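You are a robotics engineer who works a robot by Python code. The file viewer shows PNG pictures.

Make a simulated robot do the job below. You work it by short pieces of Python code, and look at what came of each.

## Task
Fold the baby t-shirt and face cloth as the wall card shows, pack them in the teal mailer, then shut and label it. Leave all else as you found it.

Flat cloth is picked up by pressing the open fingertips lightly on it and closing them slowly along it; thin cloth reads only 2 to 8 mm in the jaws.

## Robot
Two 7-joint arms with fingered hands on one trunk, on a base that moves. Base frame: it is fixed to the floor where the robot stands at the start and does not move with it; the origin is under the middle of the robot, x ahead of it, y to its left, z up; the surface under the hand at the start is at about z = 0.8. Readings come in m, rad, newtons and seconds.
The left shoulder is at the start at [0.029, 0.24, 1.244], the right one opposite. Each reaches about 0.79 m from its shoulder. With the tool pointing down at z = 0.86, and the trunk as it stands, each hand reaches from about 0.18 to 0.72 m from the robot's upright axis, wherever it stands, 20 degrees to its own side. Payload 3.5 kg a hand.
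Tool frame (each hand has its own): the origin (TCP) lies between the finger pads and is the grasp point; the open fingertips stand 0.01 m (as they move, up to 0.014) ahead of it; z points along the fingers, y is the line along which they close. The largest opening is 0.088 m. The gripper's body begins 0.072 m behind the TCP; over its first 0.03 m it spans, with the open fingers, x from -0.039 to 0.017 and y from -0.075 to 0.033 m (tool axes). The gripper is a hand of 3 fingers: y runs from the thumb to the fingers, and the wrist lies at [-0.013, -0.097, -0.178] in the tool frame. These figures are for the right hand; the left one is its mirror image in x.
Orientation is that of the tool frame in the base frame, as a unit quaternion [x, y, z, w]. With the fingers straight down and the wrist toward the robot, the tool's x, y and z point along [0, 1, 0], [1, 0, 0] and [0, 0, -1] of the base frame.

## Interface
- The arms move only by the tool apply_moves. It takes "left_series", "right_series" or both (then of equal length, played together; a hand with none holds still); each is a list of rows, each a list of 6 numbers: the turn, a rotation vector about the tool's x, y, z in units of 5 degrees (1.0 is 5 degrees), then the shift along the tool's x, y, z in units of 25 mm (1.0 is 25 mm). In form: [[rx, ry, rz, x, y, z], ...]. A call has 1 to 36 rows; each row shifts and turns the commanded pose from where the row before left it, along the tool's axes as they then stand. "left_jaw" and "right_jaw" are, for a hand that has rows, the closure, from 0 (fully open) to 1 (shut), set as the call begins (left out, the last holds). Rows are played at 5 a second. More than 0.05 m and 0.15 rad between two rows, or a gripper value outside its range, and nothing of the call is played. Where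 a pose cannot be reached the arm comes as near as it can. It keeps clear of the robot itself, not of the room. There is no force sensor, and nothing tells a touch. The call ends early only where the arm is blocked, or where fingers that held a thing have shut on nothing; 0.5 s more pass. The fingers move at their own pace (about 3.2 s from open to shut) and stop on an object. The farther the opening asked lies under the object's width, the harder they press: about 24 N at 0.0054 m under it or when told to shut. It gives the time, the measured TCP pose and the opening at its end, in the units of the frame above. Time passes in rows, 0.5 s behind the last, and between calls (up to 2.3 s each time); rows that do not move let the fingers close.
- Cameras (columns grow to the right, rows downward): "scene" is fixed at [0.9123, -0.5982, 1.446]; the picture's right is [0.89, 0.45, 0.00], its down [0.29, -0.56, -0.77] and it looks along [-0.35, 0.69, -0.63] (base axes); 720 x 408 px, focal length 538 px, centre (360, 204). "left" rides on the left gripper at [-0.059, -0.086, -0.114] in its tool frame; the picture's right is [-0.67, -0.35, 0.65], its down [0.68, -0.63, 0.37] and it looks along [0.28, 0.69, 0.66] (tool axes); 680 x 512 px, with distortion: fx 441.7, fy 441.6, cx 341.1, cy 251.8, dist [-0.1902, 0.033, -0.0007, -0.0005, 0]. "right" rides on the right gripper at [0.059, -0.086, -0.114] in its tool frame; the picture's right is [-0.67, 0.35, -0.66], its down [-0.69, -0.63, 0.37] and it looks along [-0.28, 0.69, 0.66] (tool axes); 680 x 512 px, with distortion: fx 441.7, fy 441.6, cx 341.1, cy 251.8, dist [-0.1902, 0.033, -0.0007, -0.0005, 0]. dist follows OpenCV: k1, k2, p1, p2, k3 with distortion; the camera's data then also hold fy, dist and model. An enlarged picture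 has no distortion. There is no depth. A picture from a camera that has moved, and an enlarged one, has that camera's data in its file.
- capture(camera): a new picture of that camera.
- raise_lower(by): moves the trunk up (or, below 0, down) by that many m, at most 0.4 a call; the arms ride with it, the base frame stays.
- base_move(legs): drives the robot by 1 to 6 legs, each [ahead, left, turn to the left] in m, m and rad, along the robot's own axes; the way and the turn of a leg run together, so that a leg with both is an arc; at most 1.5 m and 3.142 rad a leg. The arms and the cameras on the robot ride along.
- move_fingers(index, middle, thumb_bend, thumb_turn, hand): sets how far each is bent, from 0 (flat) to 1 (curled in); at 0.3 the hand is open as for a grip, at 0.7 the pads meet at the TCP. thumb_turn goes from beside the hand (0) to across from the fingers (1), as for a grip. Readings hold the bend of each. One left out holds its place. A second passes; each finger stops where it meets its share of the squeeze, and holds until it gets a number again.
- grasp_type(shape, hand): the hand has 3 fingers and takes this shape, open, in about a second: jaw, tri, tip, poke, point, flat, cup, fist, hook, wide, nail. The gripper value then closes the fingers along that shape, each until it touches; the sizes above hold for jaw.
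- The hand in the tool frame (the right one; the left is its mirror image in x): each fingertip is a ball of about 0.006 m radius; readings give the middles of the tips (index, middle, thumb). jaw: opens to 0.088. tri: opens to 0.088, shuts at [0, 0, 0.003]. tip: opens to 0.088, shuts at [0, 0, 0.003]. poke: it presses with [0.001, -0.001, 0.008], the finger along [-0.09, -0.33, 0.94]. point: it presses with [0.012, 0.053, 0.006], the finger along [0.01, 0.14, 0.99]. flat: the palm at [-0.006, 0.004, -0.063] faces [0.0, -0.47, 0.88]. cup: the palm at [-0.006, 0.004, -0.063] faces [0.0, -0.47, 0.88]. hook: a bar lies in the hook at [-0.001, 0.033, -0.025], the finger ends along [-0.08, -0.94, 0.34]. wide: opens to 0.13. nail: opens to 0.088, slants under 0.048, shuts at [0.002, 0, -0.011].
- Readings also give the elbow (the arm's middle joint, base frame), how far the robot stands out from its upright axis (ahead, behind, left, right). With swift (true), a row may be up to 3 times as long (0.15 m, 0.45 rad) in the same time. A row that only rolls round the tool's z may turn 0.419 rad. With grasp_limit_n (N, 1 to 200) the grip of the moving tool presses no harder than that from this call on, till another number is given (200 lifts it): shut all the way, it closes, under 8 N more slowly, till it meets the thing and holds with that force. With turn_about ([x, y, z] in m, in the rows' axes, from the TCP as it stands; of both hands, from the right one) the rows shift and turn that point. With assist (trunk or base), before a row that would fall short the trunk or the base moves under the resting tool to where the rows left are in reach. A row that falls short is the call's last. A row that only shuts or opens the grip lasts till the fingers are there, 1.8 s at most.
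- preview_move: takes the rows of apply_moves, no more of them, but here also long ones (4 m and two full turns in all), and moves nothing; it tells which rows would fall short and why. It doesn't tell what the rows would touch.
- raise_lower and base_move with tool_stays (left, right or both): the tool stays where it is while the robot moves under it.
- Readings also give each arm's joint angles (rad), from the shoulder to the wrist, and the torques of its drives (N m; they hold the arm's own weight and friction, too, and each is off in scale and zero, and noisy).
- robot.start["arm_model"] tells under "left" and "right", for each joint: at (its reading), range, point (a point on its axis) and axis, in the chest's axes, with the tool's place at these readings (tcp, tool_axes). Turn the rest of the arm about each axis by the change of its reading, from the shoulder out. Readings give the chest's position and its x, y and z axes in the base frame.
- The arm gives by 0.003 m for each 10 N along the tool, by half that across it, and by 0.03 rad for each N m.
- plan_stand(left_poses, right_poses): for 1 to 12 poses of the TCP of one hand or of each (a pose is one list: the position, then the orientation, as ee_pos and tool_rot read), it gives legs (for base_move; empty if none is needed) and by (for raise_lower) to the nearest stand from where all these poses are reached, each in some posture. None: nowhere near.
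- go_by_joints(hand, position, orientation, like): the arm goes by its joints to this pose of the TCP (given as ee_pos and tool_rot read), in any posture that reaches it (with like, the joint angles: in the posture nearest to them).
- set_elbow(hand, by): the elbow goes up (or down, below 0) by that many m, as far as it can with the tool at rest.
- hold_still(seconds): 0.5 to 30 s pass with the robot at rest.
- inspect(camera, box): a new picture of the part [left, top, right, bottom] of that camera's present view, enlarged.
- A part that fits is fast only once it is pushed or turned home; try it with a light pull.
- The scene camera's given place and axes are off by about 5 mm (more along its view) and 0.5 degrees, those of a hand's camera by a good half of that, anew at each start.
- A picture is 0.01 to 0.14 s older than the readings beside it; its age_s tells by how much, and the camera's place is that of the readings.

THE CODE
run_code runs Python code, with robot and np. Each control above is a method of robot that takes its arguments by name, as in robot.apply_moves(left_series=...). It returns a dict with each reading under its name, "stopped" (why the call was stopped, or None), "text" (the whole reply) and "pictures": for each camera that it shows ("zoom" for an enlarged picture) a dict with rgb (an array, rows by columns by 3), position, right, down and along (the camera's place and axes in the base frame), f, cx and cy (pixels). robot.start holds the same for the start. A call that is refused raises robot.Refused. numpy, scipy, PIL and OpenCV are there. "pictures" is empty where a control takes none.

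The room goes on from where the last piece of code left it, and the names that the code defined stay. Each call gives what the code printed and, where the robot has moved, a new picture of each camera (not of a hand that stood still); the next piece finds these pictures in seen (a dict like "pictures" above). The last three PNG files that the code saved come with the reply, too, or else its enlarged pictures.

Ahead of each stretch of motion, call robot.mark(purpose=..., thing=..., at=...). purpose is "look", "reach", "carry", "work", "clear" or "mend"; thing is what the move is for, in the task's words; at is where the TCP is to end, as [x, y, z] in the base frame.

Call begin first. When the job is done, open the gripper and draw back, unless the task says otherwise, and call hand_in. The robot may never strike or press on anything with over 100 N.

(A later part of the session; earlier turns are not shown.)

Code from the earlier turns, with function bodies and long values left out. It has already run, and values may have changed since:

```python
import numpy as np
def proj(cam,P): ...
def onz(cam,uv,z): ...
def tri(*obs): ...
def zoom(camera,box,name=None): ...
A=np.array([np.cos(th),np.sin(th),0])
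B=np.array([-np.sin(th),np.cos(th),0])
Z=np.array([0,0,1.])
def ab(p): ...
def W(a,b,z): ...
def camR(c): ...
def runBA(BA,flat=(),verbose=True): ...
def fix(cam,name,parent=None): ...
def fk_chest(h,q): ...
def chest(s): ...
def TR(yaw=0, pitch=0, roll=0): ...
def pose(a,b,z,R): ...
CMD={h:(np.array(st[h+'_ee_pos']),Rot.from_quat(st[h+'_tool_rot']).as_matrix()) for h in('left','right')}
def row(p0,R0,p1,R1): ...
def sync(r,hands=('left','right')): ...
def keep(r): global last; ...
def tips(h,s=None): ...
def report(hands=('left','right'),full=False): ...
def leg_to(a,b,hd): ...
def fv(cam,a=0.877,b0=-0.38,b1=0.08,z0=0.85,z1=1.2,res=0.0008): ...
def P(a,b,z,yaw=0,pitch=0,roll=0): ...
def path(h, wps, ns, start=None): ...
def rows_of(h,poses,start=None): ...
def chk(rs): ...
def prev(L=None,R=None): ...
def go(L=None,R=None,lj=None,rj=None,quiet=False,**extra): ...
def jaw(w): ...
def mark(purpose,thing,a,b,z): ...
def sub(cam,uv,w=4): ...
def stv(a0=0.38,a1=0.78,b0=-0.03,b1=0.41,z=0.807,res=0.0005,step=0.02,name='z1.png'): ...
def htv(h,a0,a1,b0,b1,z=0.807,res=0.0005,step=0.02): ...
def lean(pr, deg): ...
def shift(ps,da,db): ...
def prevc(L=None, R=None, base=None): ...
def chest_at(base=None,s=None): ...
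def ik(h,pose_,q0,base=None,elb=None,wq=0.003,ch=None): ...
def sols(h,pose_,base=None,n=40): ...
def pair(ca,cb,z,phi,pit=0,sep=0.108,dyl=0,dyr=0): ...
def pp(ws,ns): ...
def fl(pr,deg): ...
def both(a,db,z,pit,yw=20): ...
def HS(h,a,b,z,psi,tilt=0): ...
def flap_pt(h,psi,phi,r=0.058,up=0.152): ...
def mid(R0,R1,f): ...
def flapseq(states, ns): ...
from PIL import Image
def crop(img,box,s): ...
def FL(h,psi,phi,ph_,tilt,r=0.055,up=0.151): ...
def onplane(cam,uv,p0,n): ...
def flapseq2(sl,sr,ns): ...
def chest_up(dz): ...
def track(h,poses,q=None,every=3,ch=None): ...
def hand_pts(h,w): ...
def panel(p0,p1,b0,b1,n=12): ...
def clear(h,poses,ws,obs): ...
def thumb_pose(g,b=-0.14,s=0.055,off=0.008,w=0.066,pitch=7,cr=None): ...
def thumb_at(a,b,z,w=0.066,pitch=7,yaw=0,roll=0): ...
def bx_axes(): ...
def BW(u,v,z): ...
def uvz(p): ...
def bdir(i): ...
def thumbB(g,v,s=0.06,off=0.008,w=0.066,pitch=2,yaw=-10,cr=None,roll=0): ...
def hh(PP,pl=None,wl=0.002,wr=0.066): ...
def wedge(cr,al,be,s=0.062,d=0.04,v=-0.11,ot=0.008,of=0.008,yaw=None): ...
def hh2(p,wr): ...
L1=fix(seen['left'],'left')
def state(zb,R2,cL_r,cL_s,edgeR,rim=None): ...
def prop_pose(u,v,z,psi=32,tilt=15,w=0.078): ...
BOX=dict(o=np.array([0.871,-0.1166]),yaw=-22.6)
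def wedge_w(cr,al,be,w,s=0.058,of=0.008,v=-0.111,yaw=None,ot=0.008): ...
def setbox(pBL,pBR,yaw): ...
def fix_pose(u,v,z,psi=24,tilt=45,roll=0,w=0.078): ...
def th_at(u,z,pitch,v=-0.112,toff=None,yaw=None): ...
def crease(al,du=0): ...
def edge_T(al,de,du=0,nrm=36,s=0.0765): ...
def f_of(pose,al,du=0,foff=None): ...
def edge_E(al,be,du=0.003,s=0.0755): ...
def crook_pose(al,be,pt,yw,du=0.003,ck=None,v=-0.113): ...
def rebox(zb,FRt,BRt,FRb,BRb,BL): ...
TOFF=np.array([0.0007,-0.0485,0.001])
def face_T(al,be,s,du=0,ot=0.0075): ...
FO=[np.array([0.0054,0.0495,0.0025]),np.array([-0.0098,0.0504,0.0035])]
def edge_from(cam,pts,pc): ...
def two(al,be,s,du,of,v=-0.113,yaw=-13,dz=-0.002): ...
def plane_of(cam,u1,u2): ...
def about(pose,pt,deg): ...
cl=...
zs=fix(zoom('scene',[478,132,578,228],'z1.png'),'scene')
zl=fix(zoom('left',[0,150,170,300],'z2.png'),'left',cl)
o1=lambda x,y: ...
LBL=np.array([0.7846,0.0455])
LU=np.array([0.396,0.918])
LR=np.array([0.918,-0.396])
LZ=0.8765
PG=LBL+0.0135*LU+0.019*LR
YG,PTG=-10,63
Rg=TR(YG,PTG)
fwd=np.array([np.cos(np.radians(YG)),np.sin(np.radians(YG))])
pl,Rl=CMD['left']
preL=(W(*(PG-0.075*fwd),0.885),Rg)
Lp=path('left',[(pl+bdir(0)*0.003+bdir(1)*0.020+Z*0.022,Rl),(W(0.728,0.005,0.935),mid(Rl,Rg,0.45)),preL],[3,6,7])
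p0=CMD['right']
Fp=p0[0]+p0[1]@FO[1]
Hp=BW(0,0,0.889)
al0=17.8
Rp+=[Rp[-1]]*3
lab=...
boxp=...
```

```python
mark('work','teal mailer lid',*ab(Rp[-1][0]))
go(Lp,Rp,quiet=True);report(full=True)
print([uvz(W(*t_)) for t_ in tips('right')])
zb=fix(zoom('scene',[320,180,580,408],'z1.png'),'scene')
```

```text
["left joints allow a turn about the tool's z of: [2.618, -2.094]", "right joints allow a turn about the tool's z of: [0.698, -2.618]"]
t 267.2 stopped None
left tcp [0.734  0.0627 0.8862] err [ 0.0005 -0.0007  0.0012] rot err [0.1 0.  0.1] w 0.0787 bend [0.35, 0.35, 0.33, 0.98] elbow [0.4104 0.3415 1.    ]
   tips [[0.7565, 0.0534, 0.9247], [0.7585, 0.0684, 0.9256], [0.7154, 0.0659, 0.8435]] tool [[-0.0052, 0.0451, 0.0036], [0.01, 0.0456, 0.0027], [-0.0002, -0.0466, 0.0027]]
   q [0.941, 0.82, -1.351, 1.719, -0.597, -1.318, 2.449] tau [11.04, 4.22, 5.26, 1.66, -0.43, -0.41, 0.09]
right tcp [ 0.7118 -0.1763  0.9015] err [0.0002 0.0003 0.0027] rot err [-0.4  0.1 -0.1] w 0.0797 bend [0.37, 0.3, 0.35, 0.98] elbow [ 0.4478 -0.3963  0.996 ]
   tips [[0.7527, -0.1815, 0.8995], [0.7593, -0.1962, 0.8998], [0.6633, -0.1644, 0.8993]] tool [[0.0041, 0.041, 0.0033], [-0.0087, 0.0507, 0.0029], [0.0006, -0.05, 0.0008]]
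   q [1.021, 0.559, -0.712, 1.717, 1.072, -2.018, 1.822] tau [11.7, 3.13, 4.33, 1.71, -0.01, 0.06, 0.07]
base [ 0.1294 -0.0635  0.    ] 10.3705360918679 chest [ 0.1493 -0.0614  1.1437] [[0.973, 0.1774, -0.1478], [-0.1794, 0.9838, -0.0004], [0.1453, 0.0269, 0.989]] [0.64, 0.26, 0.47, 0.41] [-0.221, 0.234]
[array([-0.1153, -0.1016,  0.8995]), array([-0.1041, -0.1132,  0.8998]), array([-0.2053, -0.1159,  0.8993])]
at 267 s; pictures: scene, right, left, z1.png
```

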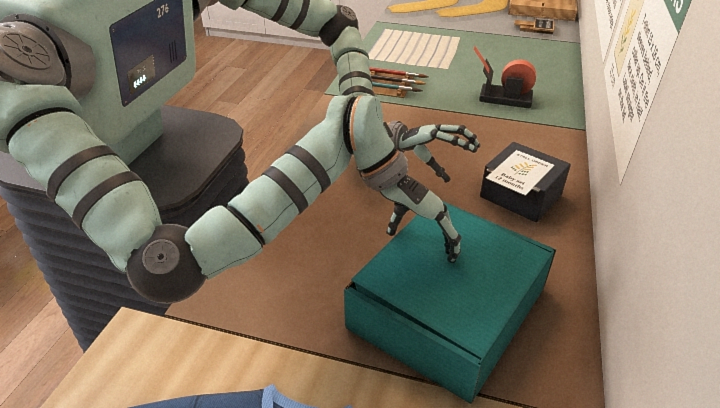

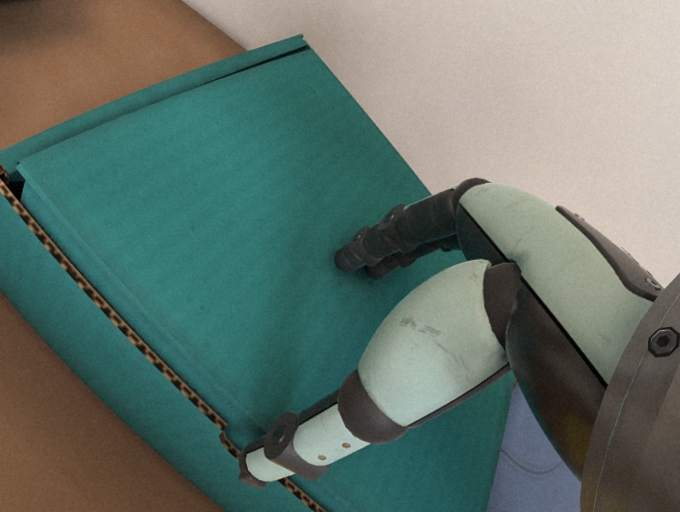

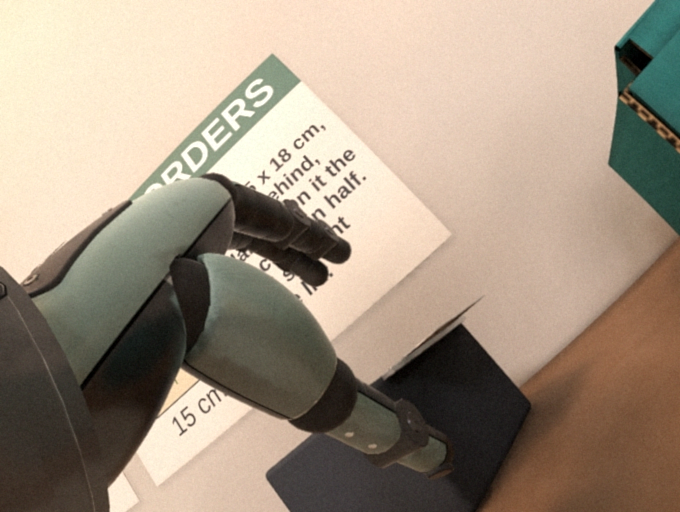

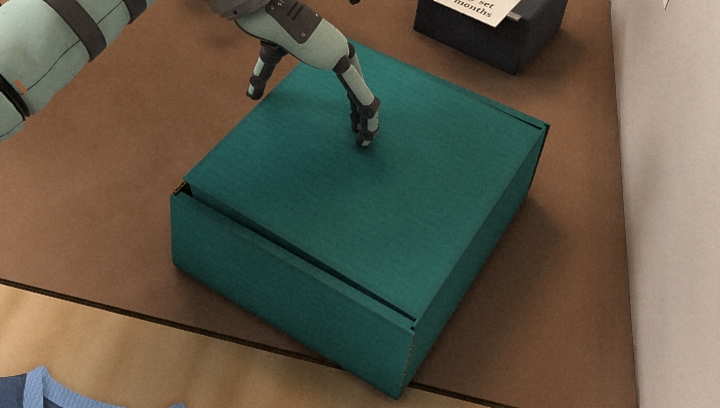

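```python
R2=fix(seen['right'],'right');L2=fix(seen['left'],'left')
zl=fix(zoom('left',[580,0,680,160],'z2.png'),'left',seen['left'])
zr=fix(zoom('right',[0,120,130,260],'z3.png'),'right',seen['right'])
zc=fix(zoom('scene',[335,255,435,335],'z1.png'),'scene')
```

```text
at 267 s; pictures: z2.png, z3.png, z1.png
```

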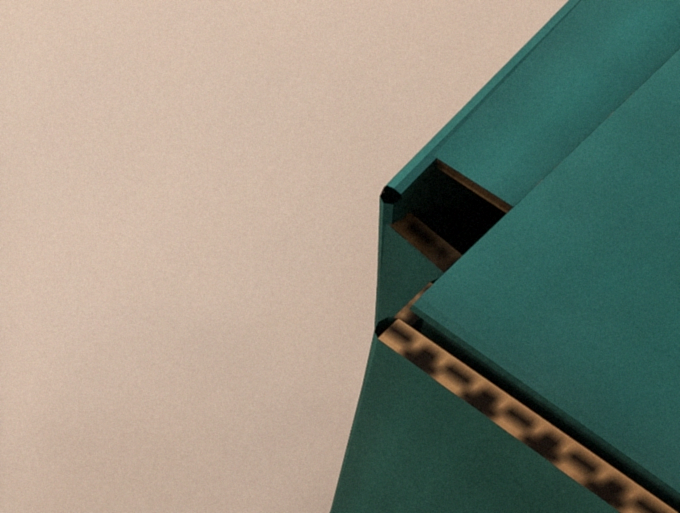

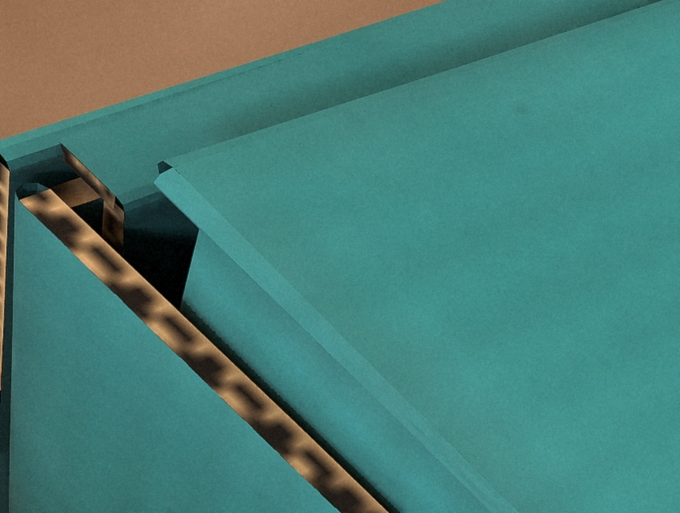

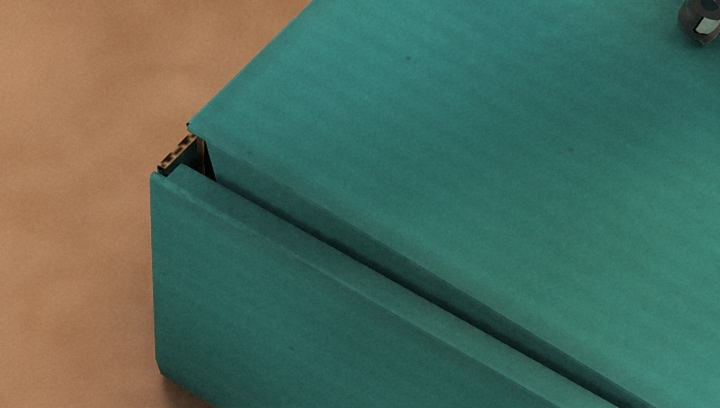

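```python
p,e=tri((zl,(388,190)),(zr,(162,165)));print('lid corner',uvz(p),e)
p,e=tri((zl,(380,325)),(zr,(3,160)));print('side wall corner',uvz(p),e)
p,e=tri((zl,(412,305)),(zr,(20,192)));print('front wall corner',uvz(p),e)
p,e=tri((R2,(302,36)),(zb,(550,125)));print('rim BL',uvz(p),e)
p,e=tri((R2,(308,46)),(zb,(546,130)));print('hinge L',uvz(p),e)
```

```text
lid corner [-0.1963 -0.0038  0.8961] [0.0002, 0.0002]
side wall corner [-0.2     0.0073  0.8846] [0.0005, 0.0005]
front wall corner [-0.2006  0.0045  0.8838] [0.0002, 0.0002]
rim BL [0.0054 0.0076 0.8857] [0.0004, 0.0004]
hinge L [0.0048 0.0004 0.8849] [0.0007, 0.0007]
at 267 s; pictures: none, as the robot has not moved
```

```python
p0,R0_=CMD['right']
Rp=[(p0-Z*d,R0_) for d in (0.003,0.0058,0.007,0.007)]
go(None,Rp,quiet=True)
print([uvz(W(*t_)) for t_ in tips('right')])
zl=fix(zoom('left',[580,0,680,160],'z2.png'),'left',seen['left'])
p0,R0_=CMD['right']
Rp=path('right',[(p0+Z*0.03-B*0.01,R0_)],[3])
mark('clear','teal mailer lid',*ab(Rp[-1][0]))
go(None,Rp,quiet=True);report(['right'])
zl2=fix(zoom('left',[580,0,680,160],'z3.png'),'left',seen['left'])
zb=fix(zoom('scene',[320,180,580,408],'z1.png'),'scene')
```

```text
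["right joints allow a turn about the tool's z of: [0.698, -2.618]"]
[array([-0.1076, -0.1003,  0.8951]), array([-0.1052, -0.1137,  0.8922]), array([-0.2056, -0.1158,  0.8932])]
["right joints allow a turn about the tool's z of: [0.698, -2.793]"]
t 269.5 stopped None
right tcp [ 0.7114 -0.1865  0.924 ] err [-0.0001  0.0001  0.0022] rot err [-0.2 -0.  -0.1] w 0.0862 bend [0.3, 0.3, 0.3, 0.97] elbow [ 0.4497 -0.4028  1.004 ]
   tips [[0.7603, -0.1933, 0.9234], [0.7584, -0.2063, 0.9218], [0.6629, -0.1746, 0.922]] tool [[0.0044, 0.0491, 0.0019], [-0.0087, 0.0502, 0.0031], [0.0006, -0.05, 0.0008]]
at 270 s; pictures: scene, right, z2.png, z3.png, z1.png
```

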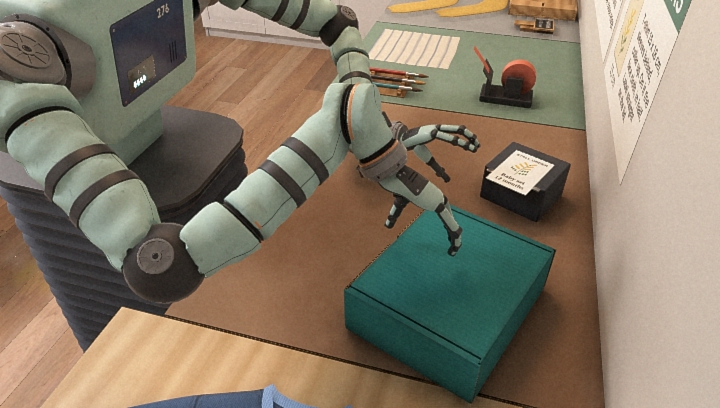

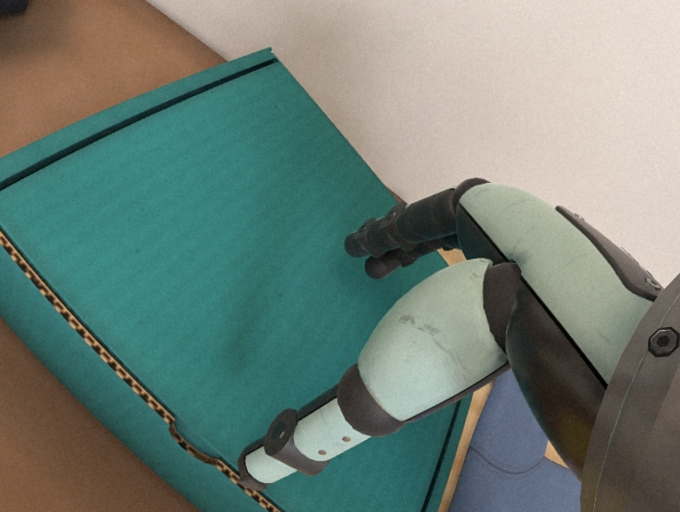

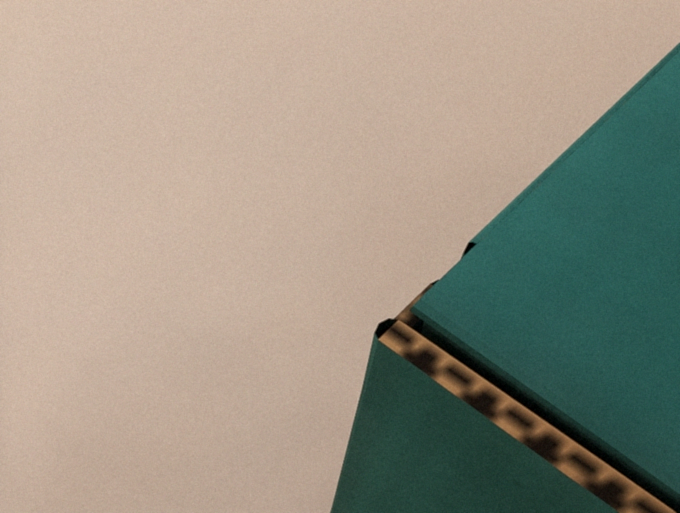

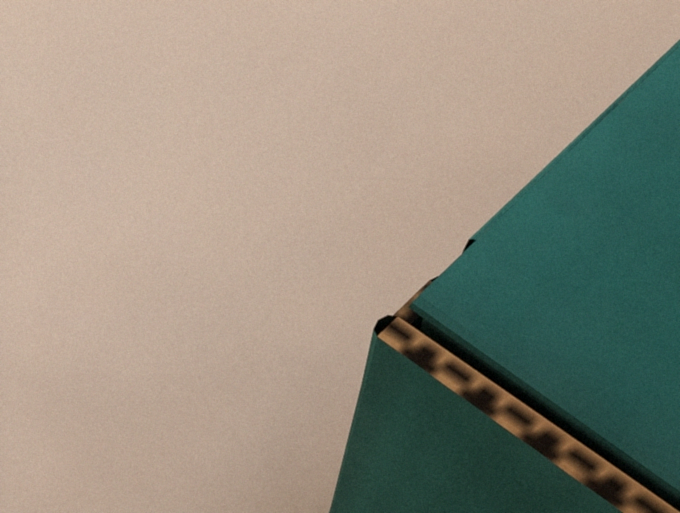

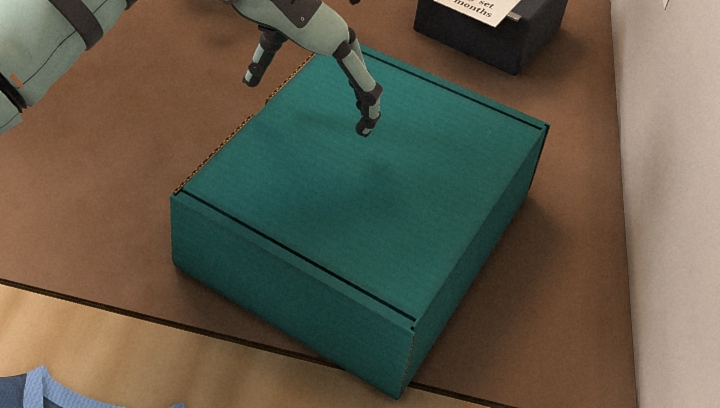

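```python
pBL,pBR,yw=rebox(zb,(171,195),(413,330),(174,263),(398,400),[(fix(seen['right'],'right'),(270,48)),(zb,(550,126))])
setbox(pBL,pBR,yw);print(BOX)
B0=dict(BOX);c0=ab(BW(-0.098,-0.1125,0))[:2];c1=np.array([0.783,-0.163]);y0=BOX['yaw']
def push_pose(f,gap=0.0,z=0.86):
    yaw=y0*(1-f);c=c0+(c1-c0)*f;y=np.radians(yaw);U=np.array([np.cos(y),np.sin(y)]);V=np.array([-np.sin(y),np.cos(y)])
    R=TR(yaw-2.6,6,20);q=c+0.072*U-(0.1228+0.006+gap)*V
    return (W(q[0],q[1],z)-R@np.array([0.0045,0.049,0.002]),R)
a1=push_pose(0,0.016,0.915);a2=push_pose(0,0.008,0.868)
Rp=path('right',[a1,a2]+[push_pose(f) for f in (0.1,0.55,1.0)],[6,3,2,3,4])
for p,R in Rp: print([uvz(p+R@np.array(x)).round(3).tolist() for x in [(0,-0.05,0.001),(0.0045,0.049,0.002),(-0.009,0.05,0.003),(0.02,0.045,-0.04)]])
t=prev(None,Rp)
```

```text
[ 0.6255 -0.2825  0.886 ] [ 0.818  -0.3504  0.886 ] [ 0.6257 -0.2801  0.8   ] [ 0.8193 -0.3509  0.8   ] [ 0.9039 -0.1196  0.8851] [0.0002, 0.0002] [-19.4 -20.1 -20.4]
[ 0.8937 -0.1271] [ 0.8953 -0.1285]
{'o': array([ 0.8945, -0.1278]), 'yaw': np.float64(-20.077953438222487)}
[[-0.191, -0.142, 0.918], [-0.093, -0.127, 0.921], [-0.091, -0.141, 0.919], [-0.1, -0.115, 0.964]]
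[[-0.176, -0.169, 0.916], [-0.078, -0.158, 0.921], [-0.076, -0.171, 0.918], [-0.085, -0.148, 0.964]]
[[-0.159, -0.2, 0.913], [-0.061, -0.192, 0.921], [-0.059, -0.205, 0.917], [-0.068, -0.186, 0.965]]
[[-0.143, -0.228, 0.911], [-0.044, -0.224, 0.92], [-0.043, -0.237, 0.915], [-0.052, -0.221, 0.964]]
[[-0.13, -0.249, 0.908], [-0.032, -0.248, 0.918], [-0.031, -0.261, 0.913], [-0.04, -0.247, 0.962]]
[[-0.124, -0.257, 0.904], [-0.026, -0.257, 0.915], [-0.025, -0.27, 0.91], [-0.035, -0.257, 0.959]]
[[-0.124, -0.256, 0.892], [-0.026, -0.256, 0.902], [-0.024, -0.268, 0.897], [-0.034, -0.255, 0.947]]
[[-0.124, -0.253, 0.871], [-0.026, -0.253, 0.882], [-0.025, -0.265, 0.877], [-0.034, -0.252, 0.926]]
[[-0.124, -0.249, 0.857], [-0.026, -0.249, 0.868], [-0.025, -0.262, 0.863], [-0.035, -0.249, 0.912]]
[[-0.123, -0.244, 0.852], [-0.024, -0.243, 0.862], [-0.023, -0.255, 0.857], [-0.033, -0.242, 0.907]]
[[-0.119, -0.238, 0.849], [-0.021, -0.235, 0.86], [-0.02, -0.247, 0.855], [-0.03, -0.234, 0.904]]
[[-0.113, -0.232, 0.849], [-0.015, -0.225, 0.86], [-0.013, -0.237, 0.855], [-0.024, -0.225, 0.904]]
[[-0.104, -0.227, 0.849], [-0.007, -0.213, 0.86], [-0.004, -0.225, 0.855], [-0.016, -0.214, 0.904]]
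[[-0.096, -0.222, 0.849], [0.0, -0.202, 0.86], [0.004, -0.214, 0.855], [-0.008, -0.204, 0.904]]
[[-0.089, -0.216, 0.849], [0.006, -0.192, 0.86], [0.01, -0.204, 0.855], [-0.002, -0.194, 0.904]]
[[-0.082, -0.21, 0.849], [0.012, -0.182, 0.86], [0.016, -0.193, 0.855], [0.004, -0.183, 0.904]]
[[-0.077, -0.204, 0.849], [0.017, -0.173, 0.86], [0.022, -0.184, 0.855], [0.008, -0.175, 0.904]]
[[-0.073, -0.202, 0.849], [0.019, -0.168, 0.86], [0.024, -0.179, 0.855], [0.011, -0.17, 0.904]]
{'right_series': (18, (0.037, 0.083))} every row is in reach
right fingertips at the last pose, as now bent (base frame): [[0.895, -0.132, 0.863], [0.897, -0.145, 0.857], [0.797, -0.151, 0.851]]
at 270 s; pictures: scene
```

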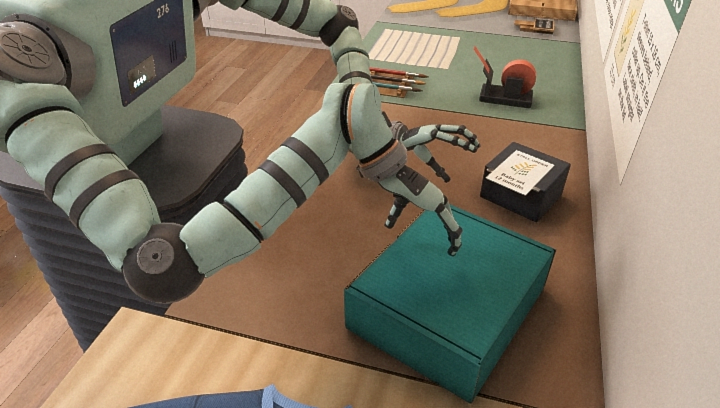

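```python
mark('mend','teal mailer',*ab(Rp[-1][0]))
go(None,Rp,quiet=True);report(['right'])
zb=fix(zoom('scene',[340,160,600,400],'z1.png'),'scene')
cl=robot.capture(camera='left')['pictures']['left'];L2=fix(cl,'left');Image.fromarray(cl['rgb']).save('z3.png')
```

```text
["right joints allow a turn about the tool's z of: [1.571, -1.047]"]
t 273.5 stopped None
right tcp [ 0.8068 -0.2947  0.8576] err [ 0.0007 -0.0002  0.0024] rot err [-0.3 -0.1 -0.1] w 0.0857 bend [0.31, 0.3, 0.3, 0.97] elbow [ 0.4152 -0.4575  0.999 ]
   tips [[0.8558, -0.2921, 0.8627], [0.8569, -0.3041, 0.8573], [0.7572, -0.2916, 0.8516]] tool [[0.0044, 0.0491, 0.0019], [-0.0087, 0.0502, 0.0031], [0.0006, -0.05, 0.0008]]
at 274 s; pictures: scene, right, z1.png, z3.png
```

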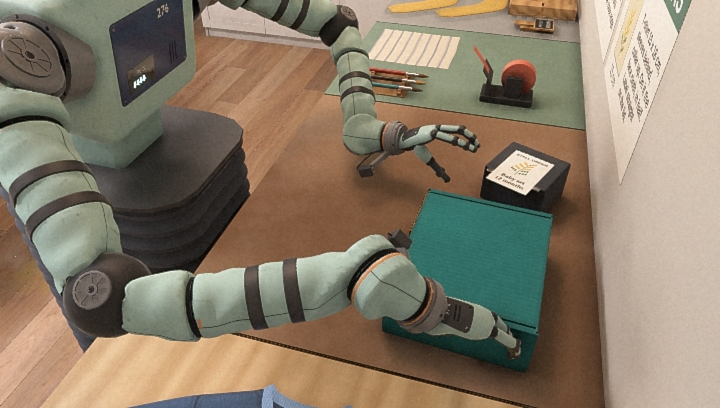

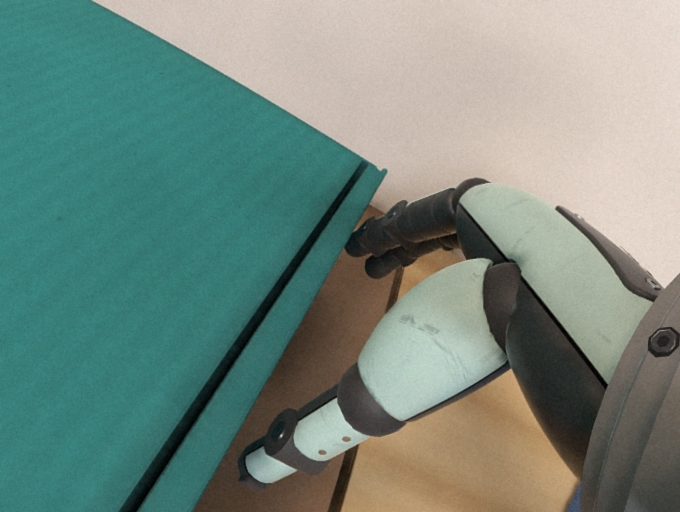

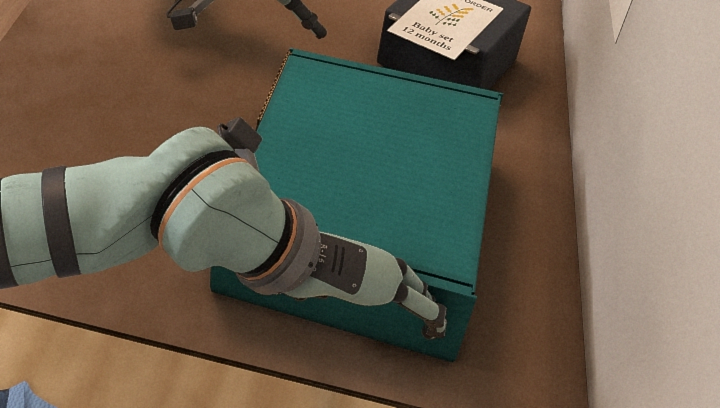

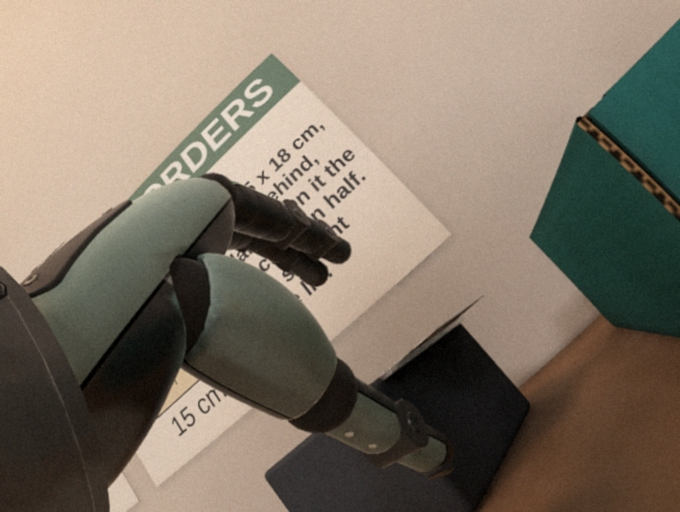

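```python
R2=fix(seen['right'],'right')
pFL,e=tri((zb,(290,49)),(L2,(578,118)));pBL,e2=tri((zb,(503,93)),(L2,(530,237)));pBR,e3=tri((zb,(476,294)),(R2,(386,170)))
print(ab(pFL),ab(pBL),ab(pBR),e,e2,e3)
pFL,pBL,pBR=ab(pFL),ab(pBL),ab(pBR)
ys=[np.degrees(np.arctan2(*(pBL-pFL)[[1,0]])),np.degrees(np.arctan2(*(pBL-pBR)[[1,0]]))-90];print(ys)
setbox(pBL,pBR,float(np.mean(ys)));print(BOX,ab(BW(-0.098,-0.1125,0)))
print('label BR in left cam',proj(L2,W(0.8534,0.0157,LZ)),'BL',proj(L2,W(*LBL,LZ)))
Rg=TR(-10,63);G=(W(*PG,LZ-0.0005)-Rg[:,2]*0.003,Rg)
Lp=path('left',[(W(*(PG-0.04*fwd),LZ),Rg),G],[7,5])
pr,Rr=CMD['right']
Rp=path('right',[(pr-B*0.012+Z*0.012,Rr),P(0.785,-0.315,0.925,12,10,14),P(0.765,-0.295,0.945,42,14,6)],[2,5,5])
ws=[max(0.022,0.078-0.0055*(i+1)) for i in range(len(Lp))]
print(clear('left',Lp,ws,lab))
boxp=np.array([BW(u,0.0105,z) for u in np.linspace(-0.203,0.007,30) for z in np.linspace(0.8,0.886,10)]+[BW(-0.203,v,z) for v in np.linspace(-0.23,0.01,30) for z in np.linspace(0.8,0.886,10)])
print(clear('left',Lp,ws,boxp)[-3:])
t=prev(Lp,Rp)
```

```text
[ 0.6939 -0.0264  0.8849] [ 0.899  -0.0383  0.8857] [ 0.8829 -0.2855  0.8874] [0.0003, 0.0003] [0.001, 0.001] [0.0013, 0.0013]
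[np.float64(-3.2999911349895097), np.float64(-3.7453674782326942)]
[ 0.8914 -0.0483] [ 0.8937 -0.0507]
{'o': array([ 0.8926, -0.0495]), 'yaw': -3.522679306611102} [ 0.7878 -0.1558  0.    ]
label BR in left cam [481.0306 293.2   ] BL [432.4156 325.7148]
[(0.043, 5), (0.038, 5), (0.034, 5), (0.029, 5), (0.025, 5), (0.02, 4), (0.016, 4), (0.012, 5), (0.01, 5), (0.008, 4), (0.008, 4), (0.008, 5)]
[(0.035, 10), (0.029, 10), (0.026, 10)]
{'left_series': (12, (0.009, 0.0)), 'right_series': (12, (0.015, 0.129))} every row is in reach
left fingertips at the last pose, as now bent (base frame): [[0.807, 0.19, 0.917], [0.806, 0.205, 0.917], [0.765, 0.195, 0.836]]
right fingertips at the last pose, as now bent (base frame): [[0.831, -0.11, 0.958], [0.842, -0.118, 0.956], [0.776, -0.19, 0.934]]
at 274 s; pictures: scene
```

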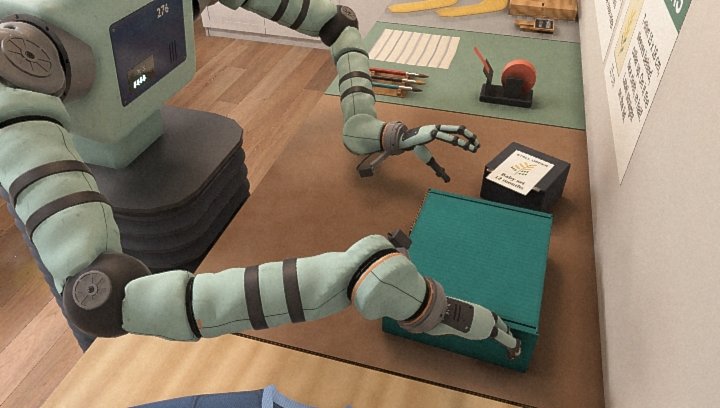

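```python
mark('reach','label',*ab(G[0]))
go(Lp,Rp,lj=jaw(0.022),quiet=True);report(full=True)
zs=fix(zoom('scene',[450,130,580,228],'z1.png'),'scene')
zl=fix(zoom('left',[300,220,560,440],'z2.png'),'left',seen['left'])
```

```text
["left joints allow a turn about the tool's z of: [2.443, -2.094]", "right joints allow a turn about the tool's z of: [2.269, -1.047]"]
t 277.1 stopped None
left tcp [0.8051 0.0508 0.8788] err [ 0.0003 -0.      0.0014] rot err [0.1 0.  0.2] w 0.0218 bend [0.61, 0.6, 0.6, 1.0] elbow [0.4401 0.2985 1.003 ]
   tips [[0.8143, 0.0445, 0.8914], [0.8161, 0.0584, 0.891], [0.7989, 0.0519, 0.8624]] tool [[-0.0045, 0.0159, 0.0033], [0.0095, 0.0152, 0.0029], [-0.0001, -0.0175, 0.0019]]
   q [1.049, 0.681, -1.36, 1.384, -0.66, -1.155, 2.538] tau [12.62, 3.87, 5.22, 0.97, -0.45, -0.36, 0.12]
right tcp [ 0.765  -0.2953  0.9475] err [-0.     -0.0003  0.0025] rot err [-0.5 -0.  -0.3] w 0.0857 bend [0.31, 0.3, 0.3, 0.97] elbow [ 0.4104 -0.4891  1.034 ]
   tips [[0.7973, -0.2597, 0.9584], [0.8073, -0.2682, 0.9562], [0.7288, -0.3273, 0.9343]] tool [[0.0044, 0.0491, 0.0019], [-0.0087, 0.0502, 0.0031], [0.0006, -0.05, 0.0008]]
   q [0.935, 0.89, -0.429, 1.361, 1.824, -1.21, -0.073] tau [12.55, 7.76, 5.2, 1.78, 0.23, 0.43, 0.04]
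base [ 0.1294 -0.0635  0.    ] 10.3705360918679 chest [ 0.1499 -0.0623  1.1438] [[0.9729, 0.1775, -0.1483], [-0.1794, 0.9838, 0.0005], [0.146, 0.0261, 0.9889]] [0.69, 0.26, 0.43, 0.5] [-0.221, 0.234]
at 277 s; pictures: scene, right, left, z1.png, z2.png
```

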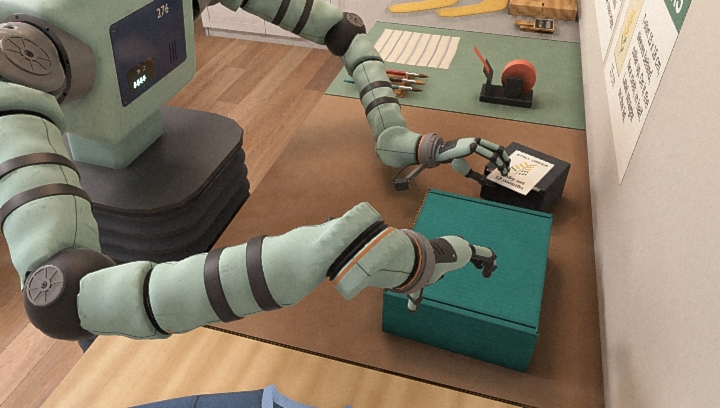

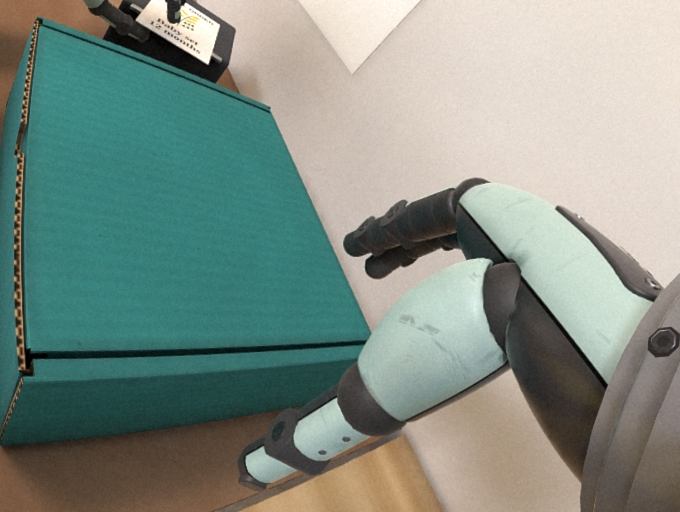

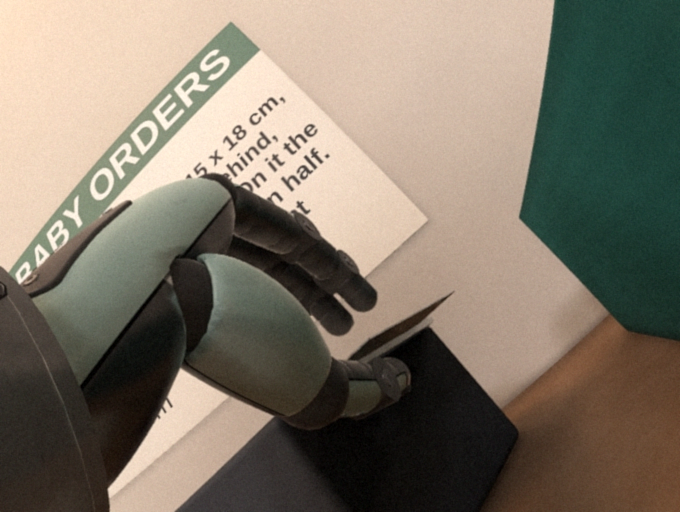

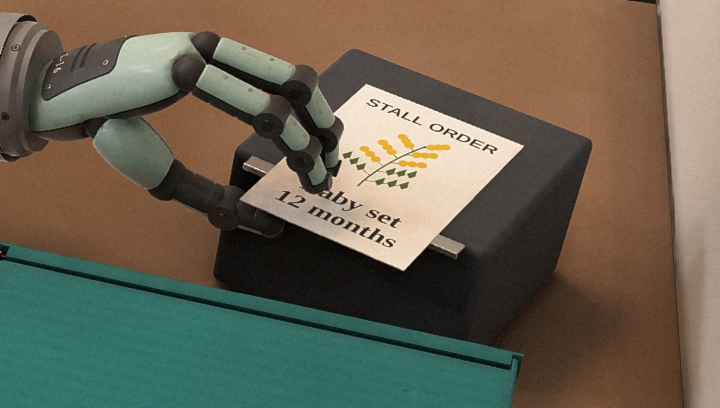

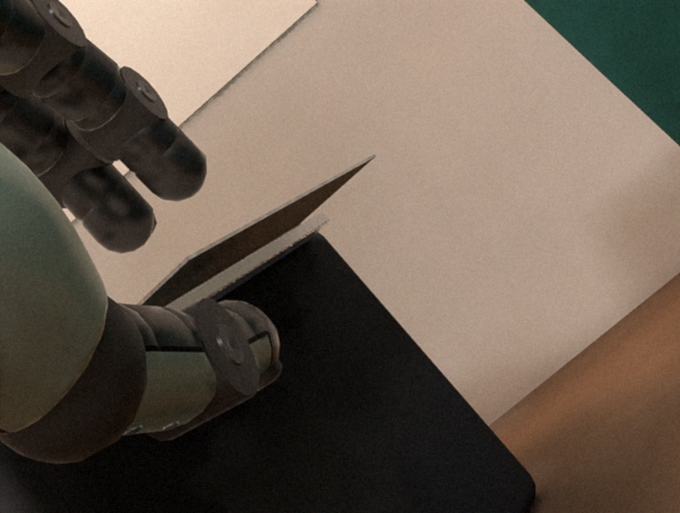

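```python
go([CMD['left']]*2,None,lj=1,quiet=True,grasp_limit_n=6);report(['left'])
zs=fix(zoom('scene',[450,130,580,228],'z1.png'),'scene')
zl=fix(zoom('left',[300,220,560,440],'z2.png'),'left',seen['left'])
```

```text
["left joints allow a turn about the tool's z of: [2.443, -2.094]"]
t 278.9 stopped None
left tcp [0.8054 0.0506 0.8789] err [ 0.0006 -0.0002  0.0015] rot err [0.1 0.  0.2] w 0.0 bend [0.71, 0.7, 0.7, 1.0] elbow [0.4409 0.2973 1.003 ]
   tips [[0.8089, 0.0447, 0.8811], [0.8127, 0.058, 0.8811], [0.8045, 0.0505, 0.8717]] tool [[-0.0052, 0.004, 0.003], [0.0085, 0.0046, 0.0043], [-0.0003, -0.0068, 0.0025]]
at 279 s; pictures: scene, left, z1.png, z2.png
```

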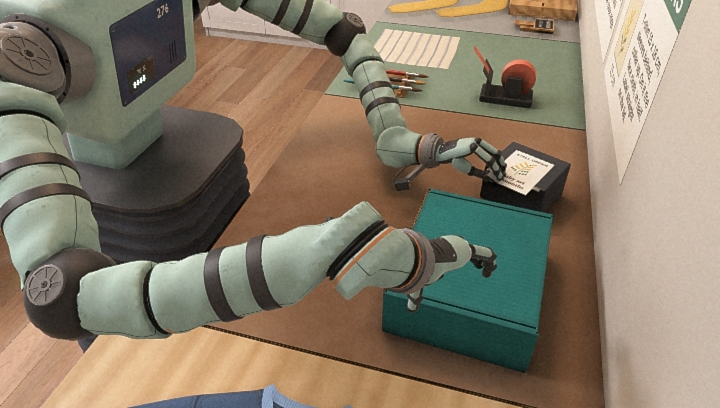

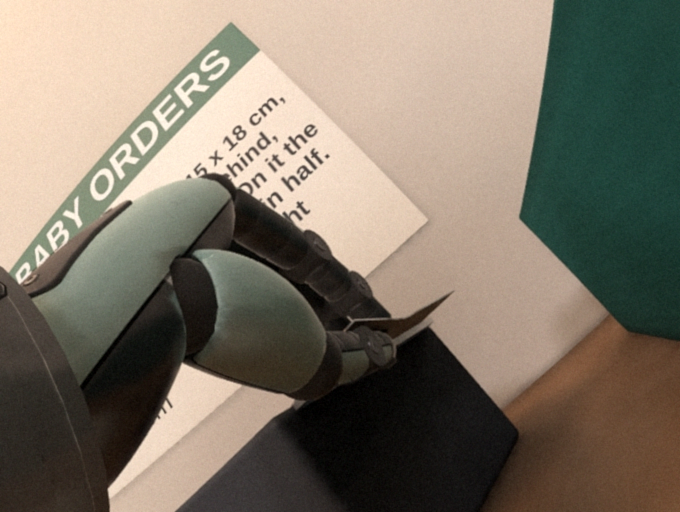

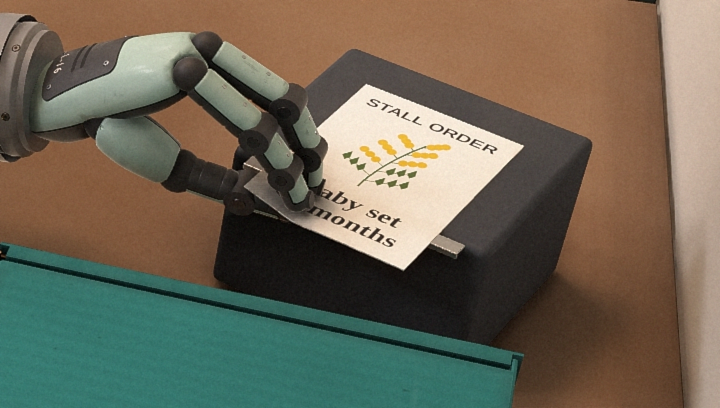

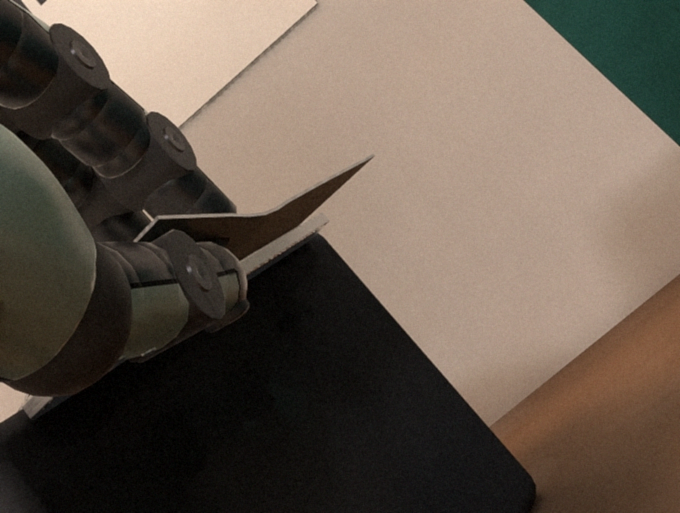

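```python
LUb=W(*LU,0);LRb=W(*LR,0);g0=CMD['left'][0].copy()
Lp=path('left',[(g0+LUb*0.005+LRb*0.001+Z*0.011,Rg),(g0+LUb*0.019+LRb*0.004+Z*0.035,Rg)],[3,4])
t=prev(Lp,None)
if 'every row' in t:
    mark('work','label',*ab(Lp[-1][0]))
    go(Lp,None,quiet=True);report(['left'],full=True)
    zs=fix(zoom('scene',[450,115,590,228],'z1.png'),'scene')
    zl=fix(zoom('left',[280,220,560,480],'z2.png'),'left',seen['left'])
    zr=fix(zoom('right',[70,0,270,110],'z3.png'),'right',robot.capture(camera='right')['pictures']['right'])
```

```text
{'left_series': (7, (0.009, 0.0))} every row is in reach
left fingertips at the last pose, as now bent (base frame): [[0.796, 0.207, 0.916], [0.797, 0.221, 0.916], [0.79, 0.212, 0.907]]
["left joints allow a turn about the tool's z of: [2.443, -2.269]"]
t 280.8 stopped None
left tcp [0.8163 0.066  0.914 ] err [ 0.0004 -0.0007  0.0016] rot err [0.1 0.  0.2] w 0.0002 bend [0.71, 0.71, 0.69, 1.0] elbow [0.4451 0.3148 1.026 ]
   tips [[0.8193, 0.0615, 0.9174], [0.8222, 0.0756, 0.9157], [0.8157, 0.0651, 0.9083]] tool [[-0.0039, 0.0047, 0.0018], [0.0105, 0.0034, 0.0029], [-0.001, -0.0053, 0.0022]]
   q [1.105, 0.761, -1.351, 1.454, -0.593, -1.117, 2.496] tau [12.62, 4.03, 5.58, 0.68, -0.43, -0.46, 0.11]
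base [ 0.1295 -0.0634  0.    ] 10.3705360918679 chest [ 0.1502 -0.0622  1.1431] [[0.9728, 0.1775, -0.1491], [-0.1795, 0.9838, 0.0005], [0.1467, 0.0263, 0.9888]] [0.7, 0.26, 0.44, 0.5] [-0.221, 0.234]
at 281 s; pictures: scene, left, z1.png, z2.png, z3.png
```

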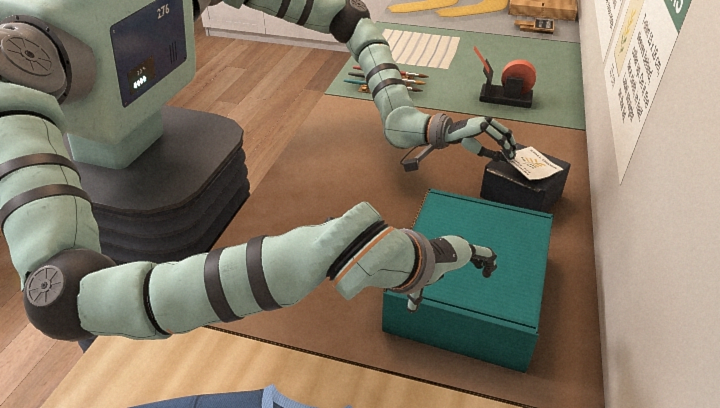

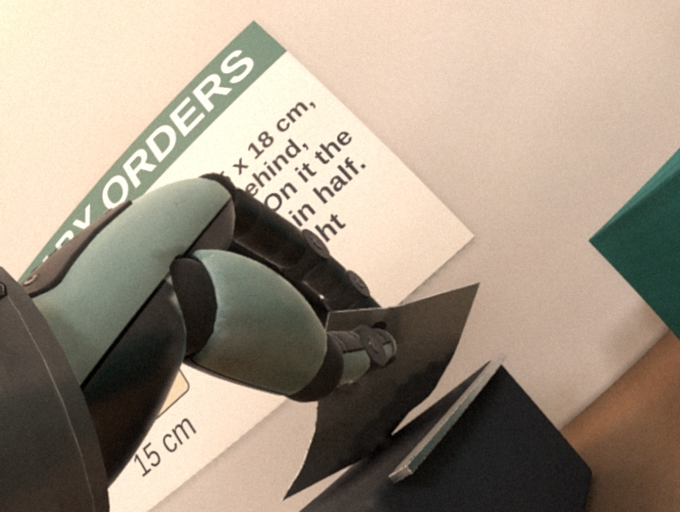

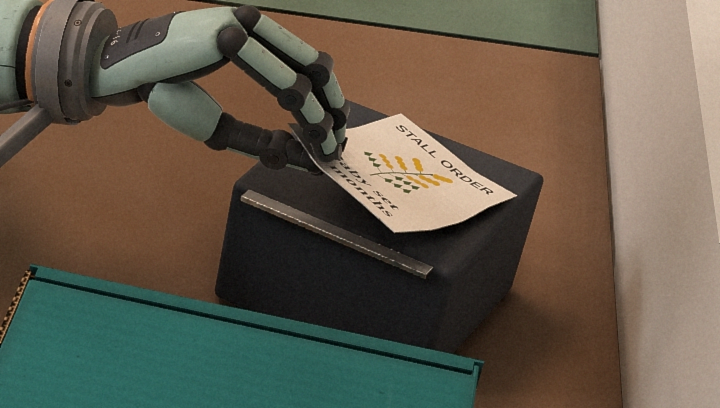

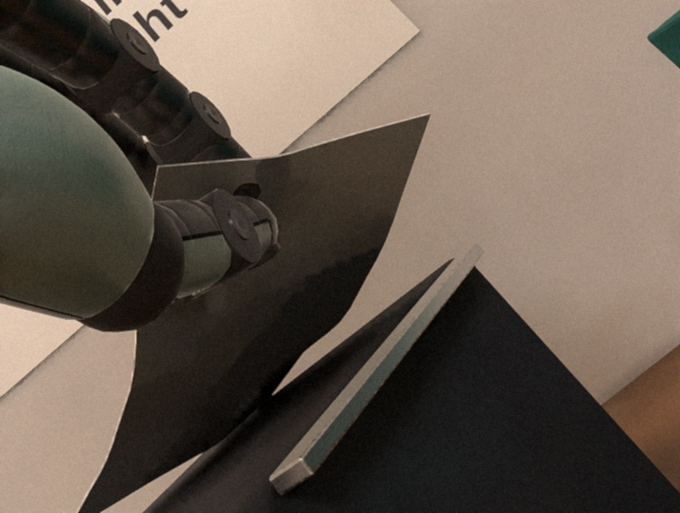

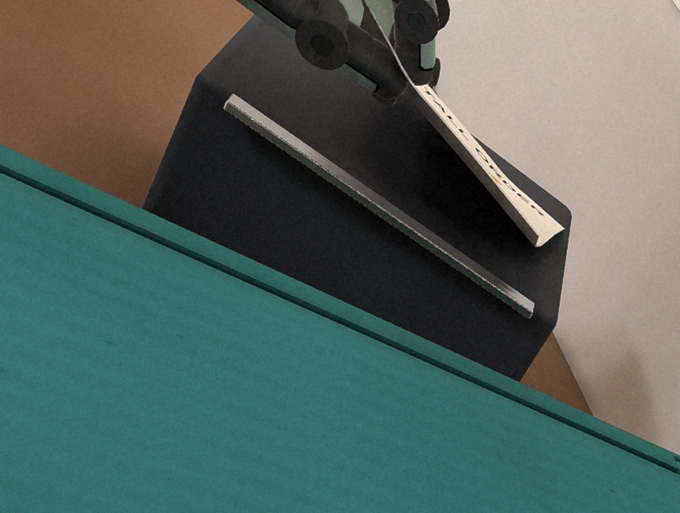

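```python
Ub,Vb=bx_axes();Cc=ab(BW(-0.098,-0.1125,0))[:2];PT=Cc-0.044*Ub+0.0185*Vb;YP=-10+BOX['yaw']-66.7
print(PT,YP)
p0,_=CMD['left']
hov=P(PT[0],PT[1],0.965,YP,70)
Lp=path('left',[(p0+Z*0.04-A*0.005,Rg),P(0.785,-0.03,0.972,-42,67),hov],[3,6,7])
prev(Lp+path('left',[P(PT[0],PT[1],0.93,YP,70),P(PT[0],PT[1],0.905,YP,55)],[2,3],start=hov),None)
track('left',Lp+[P(PT[0],PT[1],0.92,YP,70)],every=8)
t=prev(Lp,None)
if 'every row' in t:
    mark('carry','label',*ab(Lp[-1][0]))
    go(Lp,None,quiet=True);report(['left'],full=True)
    zs=fix(zoom('scene',[400,140,570,290],'z1.png'),'scene')
    cr=robot.capture(camera='right')['pictures']['right'];R2=fix(cr,'right');Image.fromarray(cr['rgb']).save('z2.png')
```

```text
[ 0.745  -0.1346] -80.2226793066111
{'left_series': (21, (0.022, 0.123))} every row is in reach
left fingertips at the last pose, as now bent (base frame): [[0.756, -0.004, 0.909], [0.769, 0.001, 0.906], [0.757, 0.002, 0.9]]
left 7 [ 0.79  -0.012  0.971] q [ 1.25  0.82 -1.45  1.49 -1.05 -0.83  2.86] e 0.000 0.00 elbow [0.463 0.317 1.069] wrist [0.634 0.116 0.954]
left 15 [ 0.745 -0.135  0.965] q [ 1.22  0.64 -1.27  1.5  -1.57 -0.41  2.98] e 0.034 0.40 elbow [0.473 0.272 1.041] wrist [0.621 0.034 0.976]
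left 16 [ 0.745 -0.135  0.92 ] q [ 1.19  0.6  -1.35  1.44 -1.57 -0.49  2.98] e 0.037 0.43 elbow [0.471 0.264 1.029] wrist [0.615 0.032 0.939]
{'left_series': (16, (0.022, 0.123))} every row is in reach
left fingertips at the last pose, as now bent (base frame): [[0.755, -0.003, 0.97], [0.769, 0.001, 0.968], [0.757, 0.001, 0.96]]
["left joints allow a turn about the tool's z of: [0.175, -3.665]"]
t 286.2 stopped None
left tcp [ 0.7457 -0.1358  0.9653] err [ 0.0007 -0.0013  0.0003] rot err [ 0.2  0.2 -0.1] w 0.0005 bend [0.71, 0.71, 0.71, 1.0] elbow [0.4595 0.177  0.983 ]
   tips [[0.7425, -0.1398, 0.9691], [0.7546, -0.138, 0.9671], [0.7458, -0.1364, 0.96]] tool [[-0.0039, 0.0047, 0.0018], [0.0084, 0.0029, 0.0028], [0.0, -0.0048, 0.0024]]
   q [1.08, 0.234, -0.559, 0.761, -0.808, 1.161, 0.955] tau [14.44, 2.29, 2.99, 3.62, 0.44, 0.24, 0.12]
base [ 0.1294 -0.0635  0.    ] 10.3705360918679 chest [ 0.1503 -0.0629  1.1435] [[0.9728, 0.1776, -0.1489], [-0.1794, 0.9838, 0.001], [0.1466, 0.0258, 0.9889]] [0.69, 0.26, 0.32, 0.5] [-0.221, 0.234]
at 286 s; pictures: scene, left, z1.png, z2.png
```

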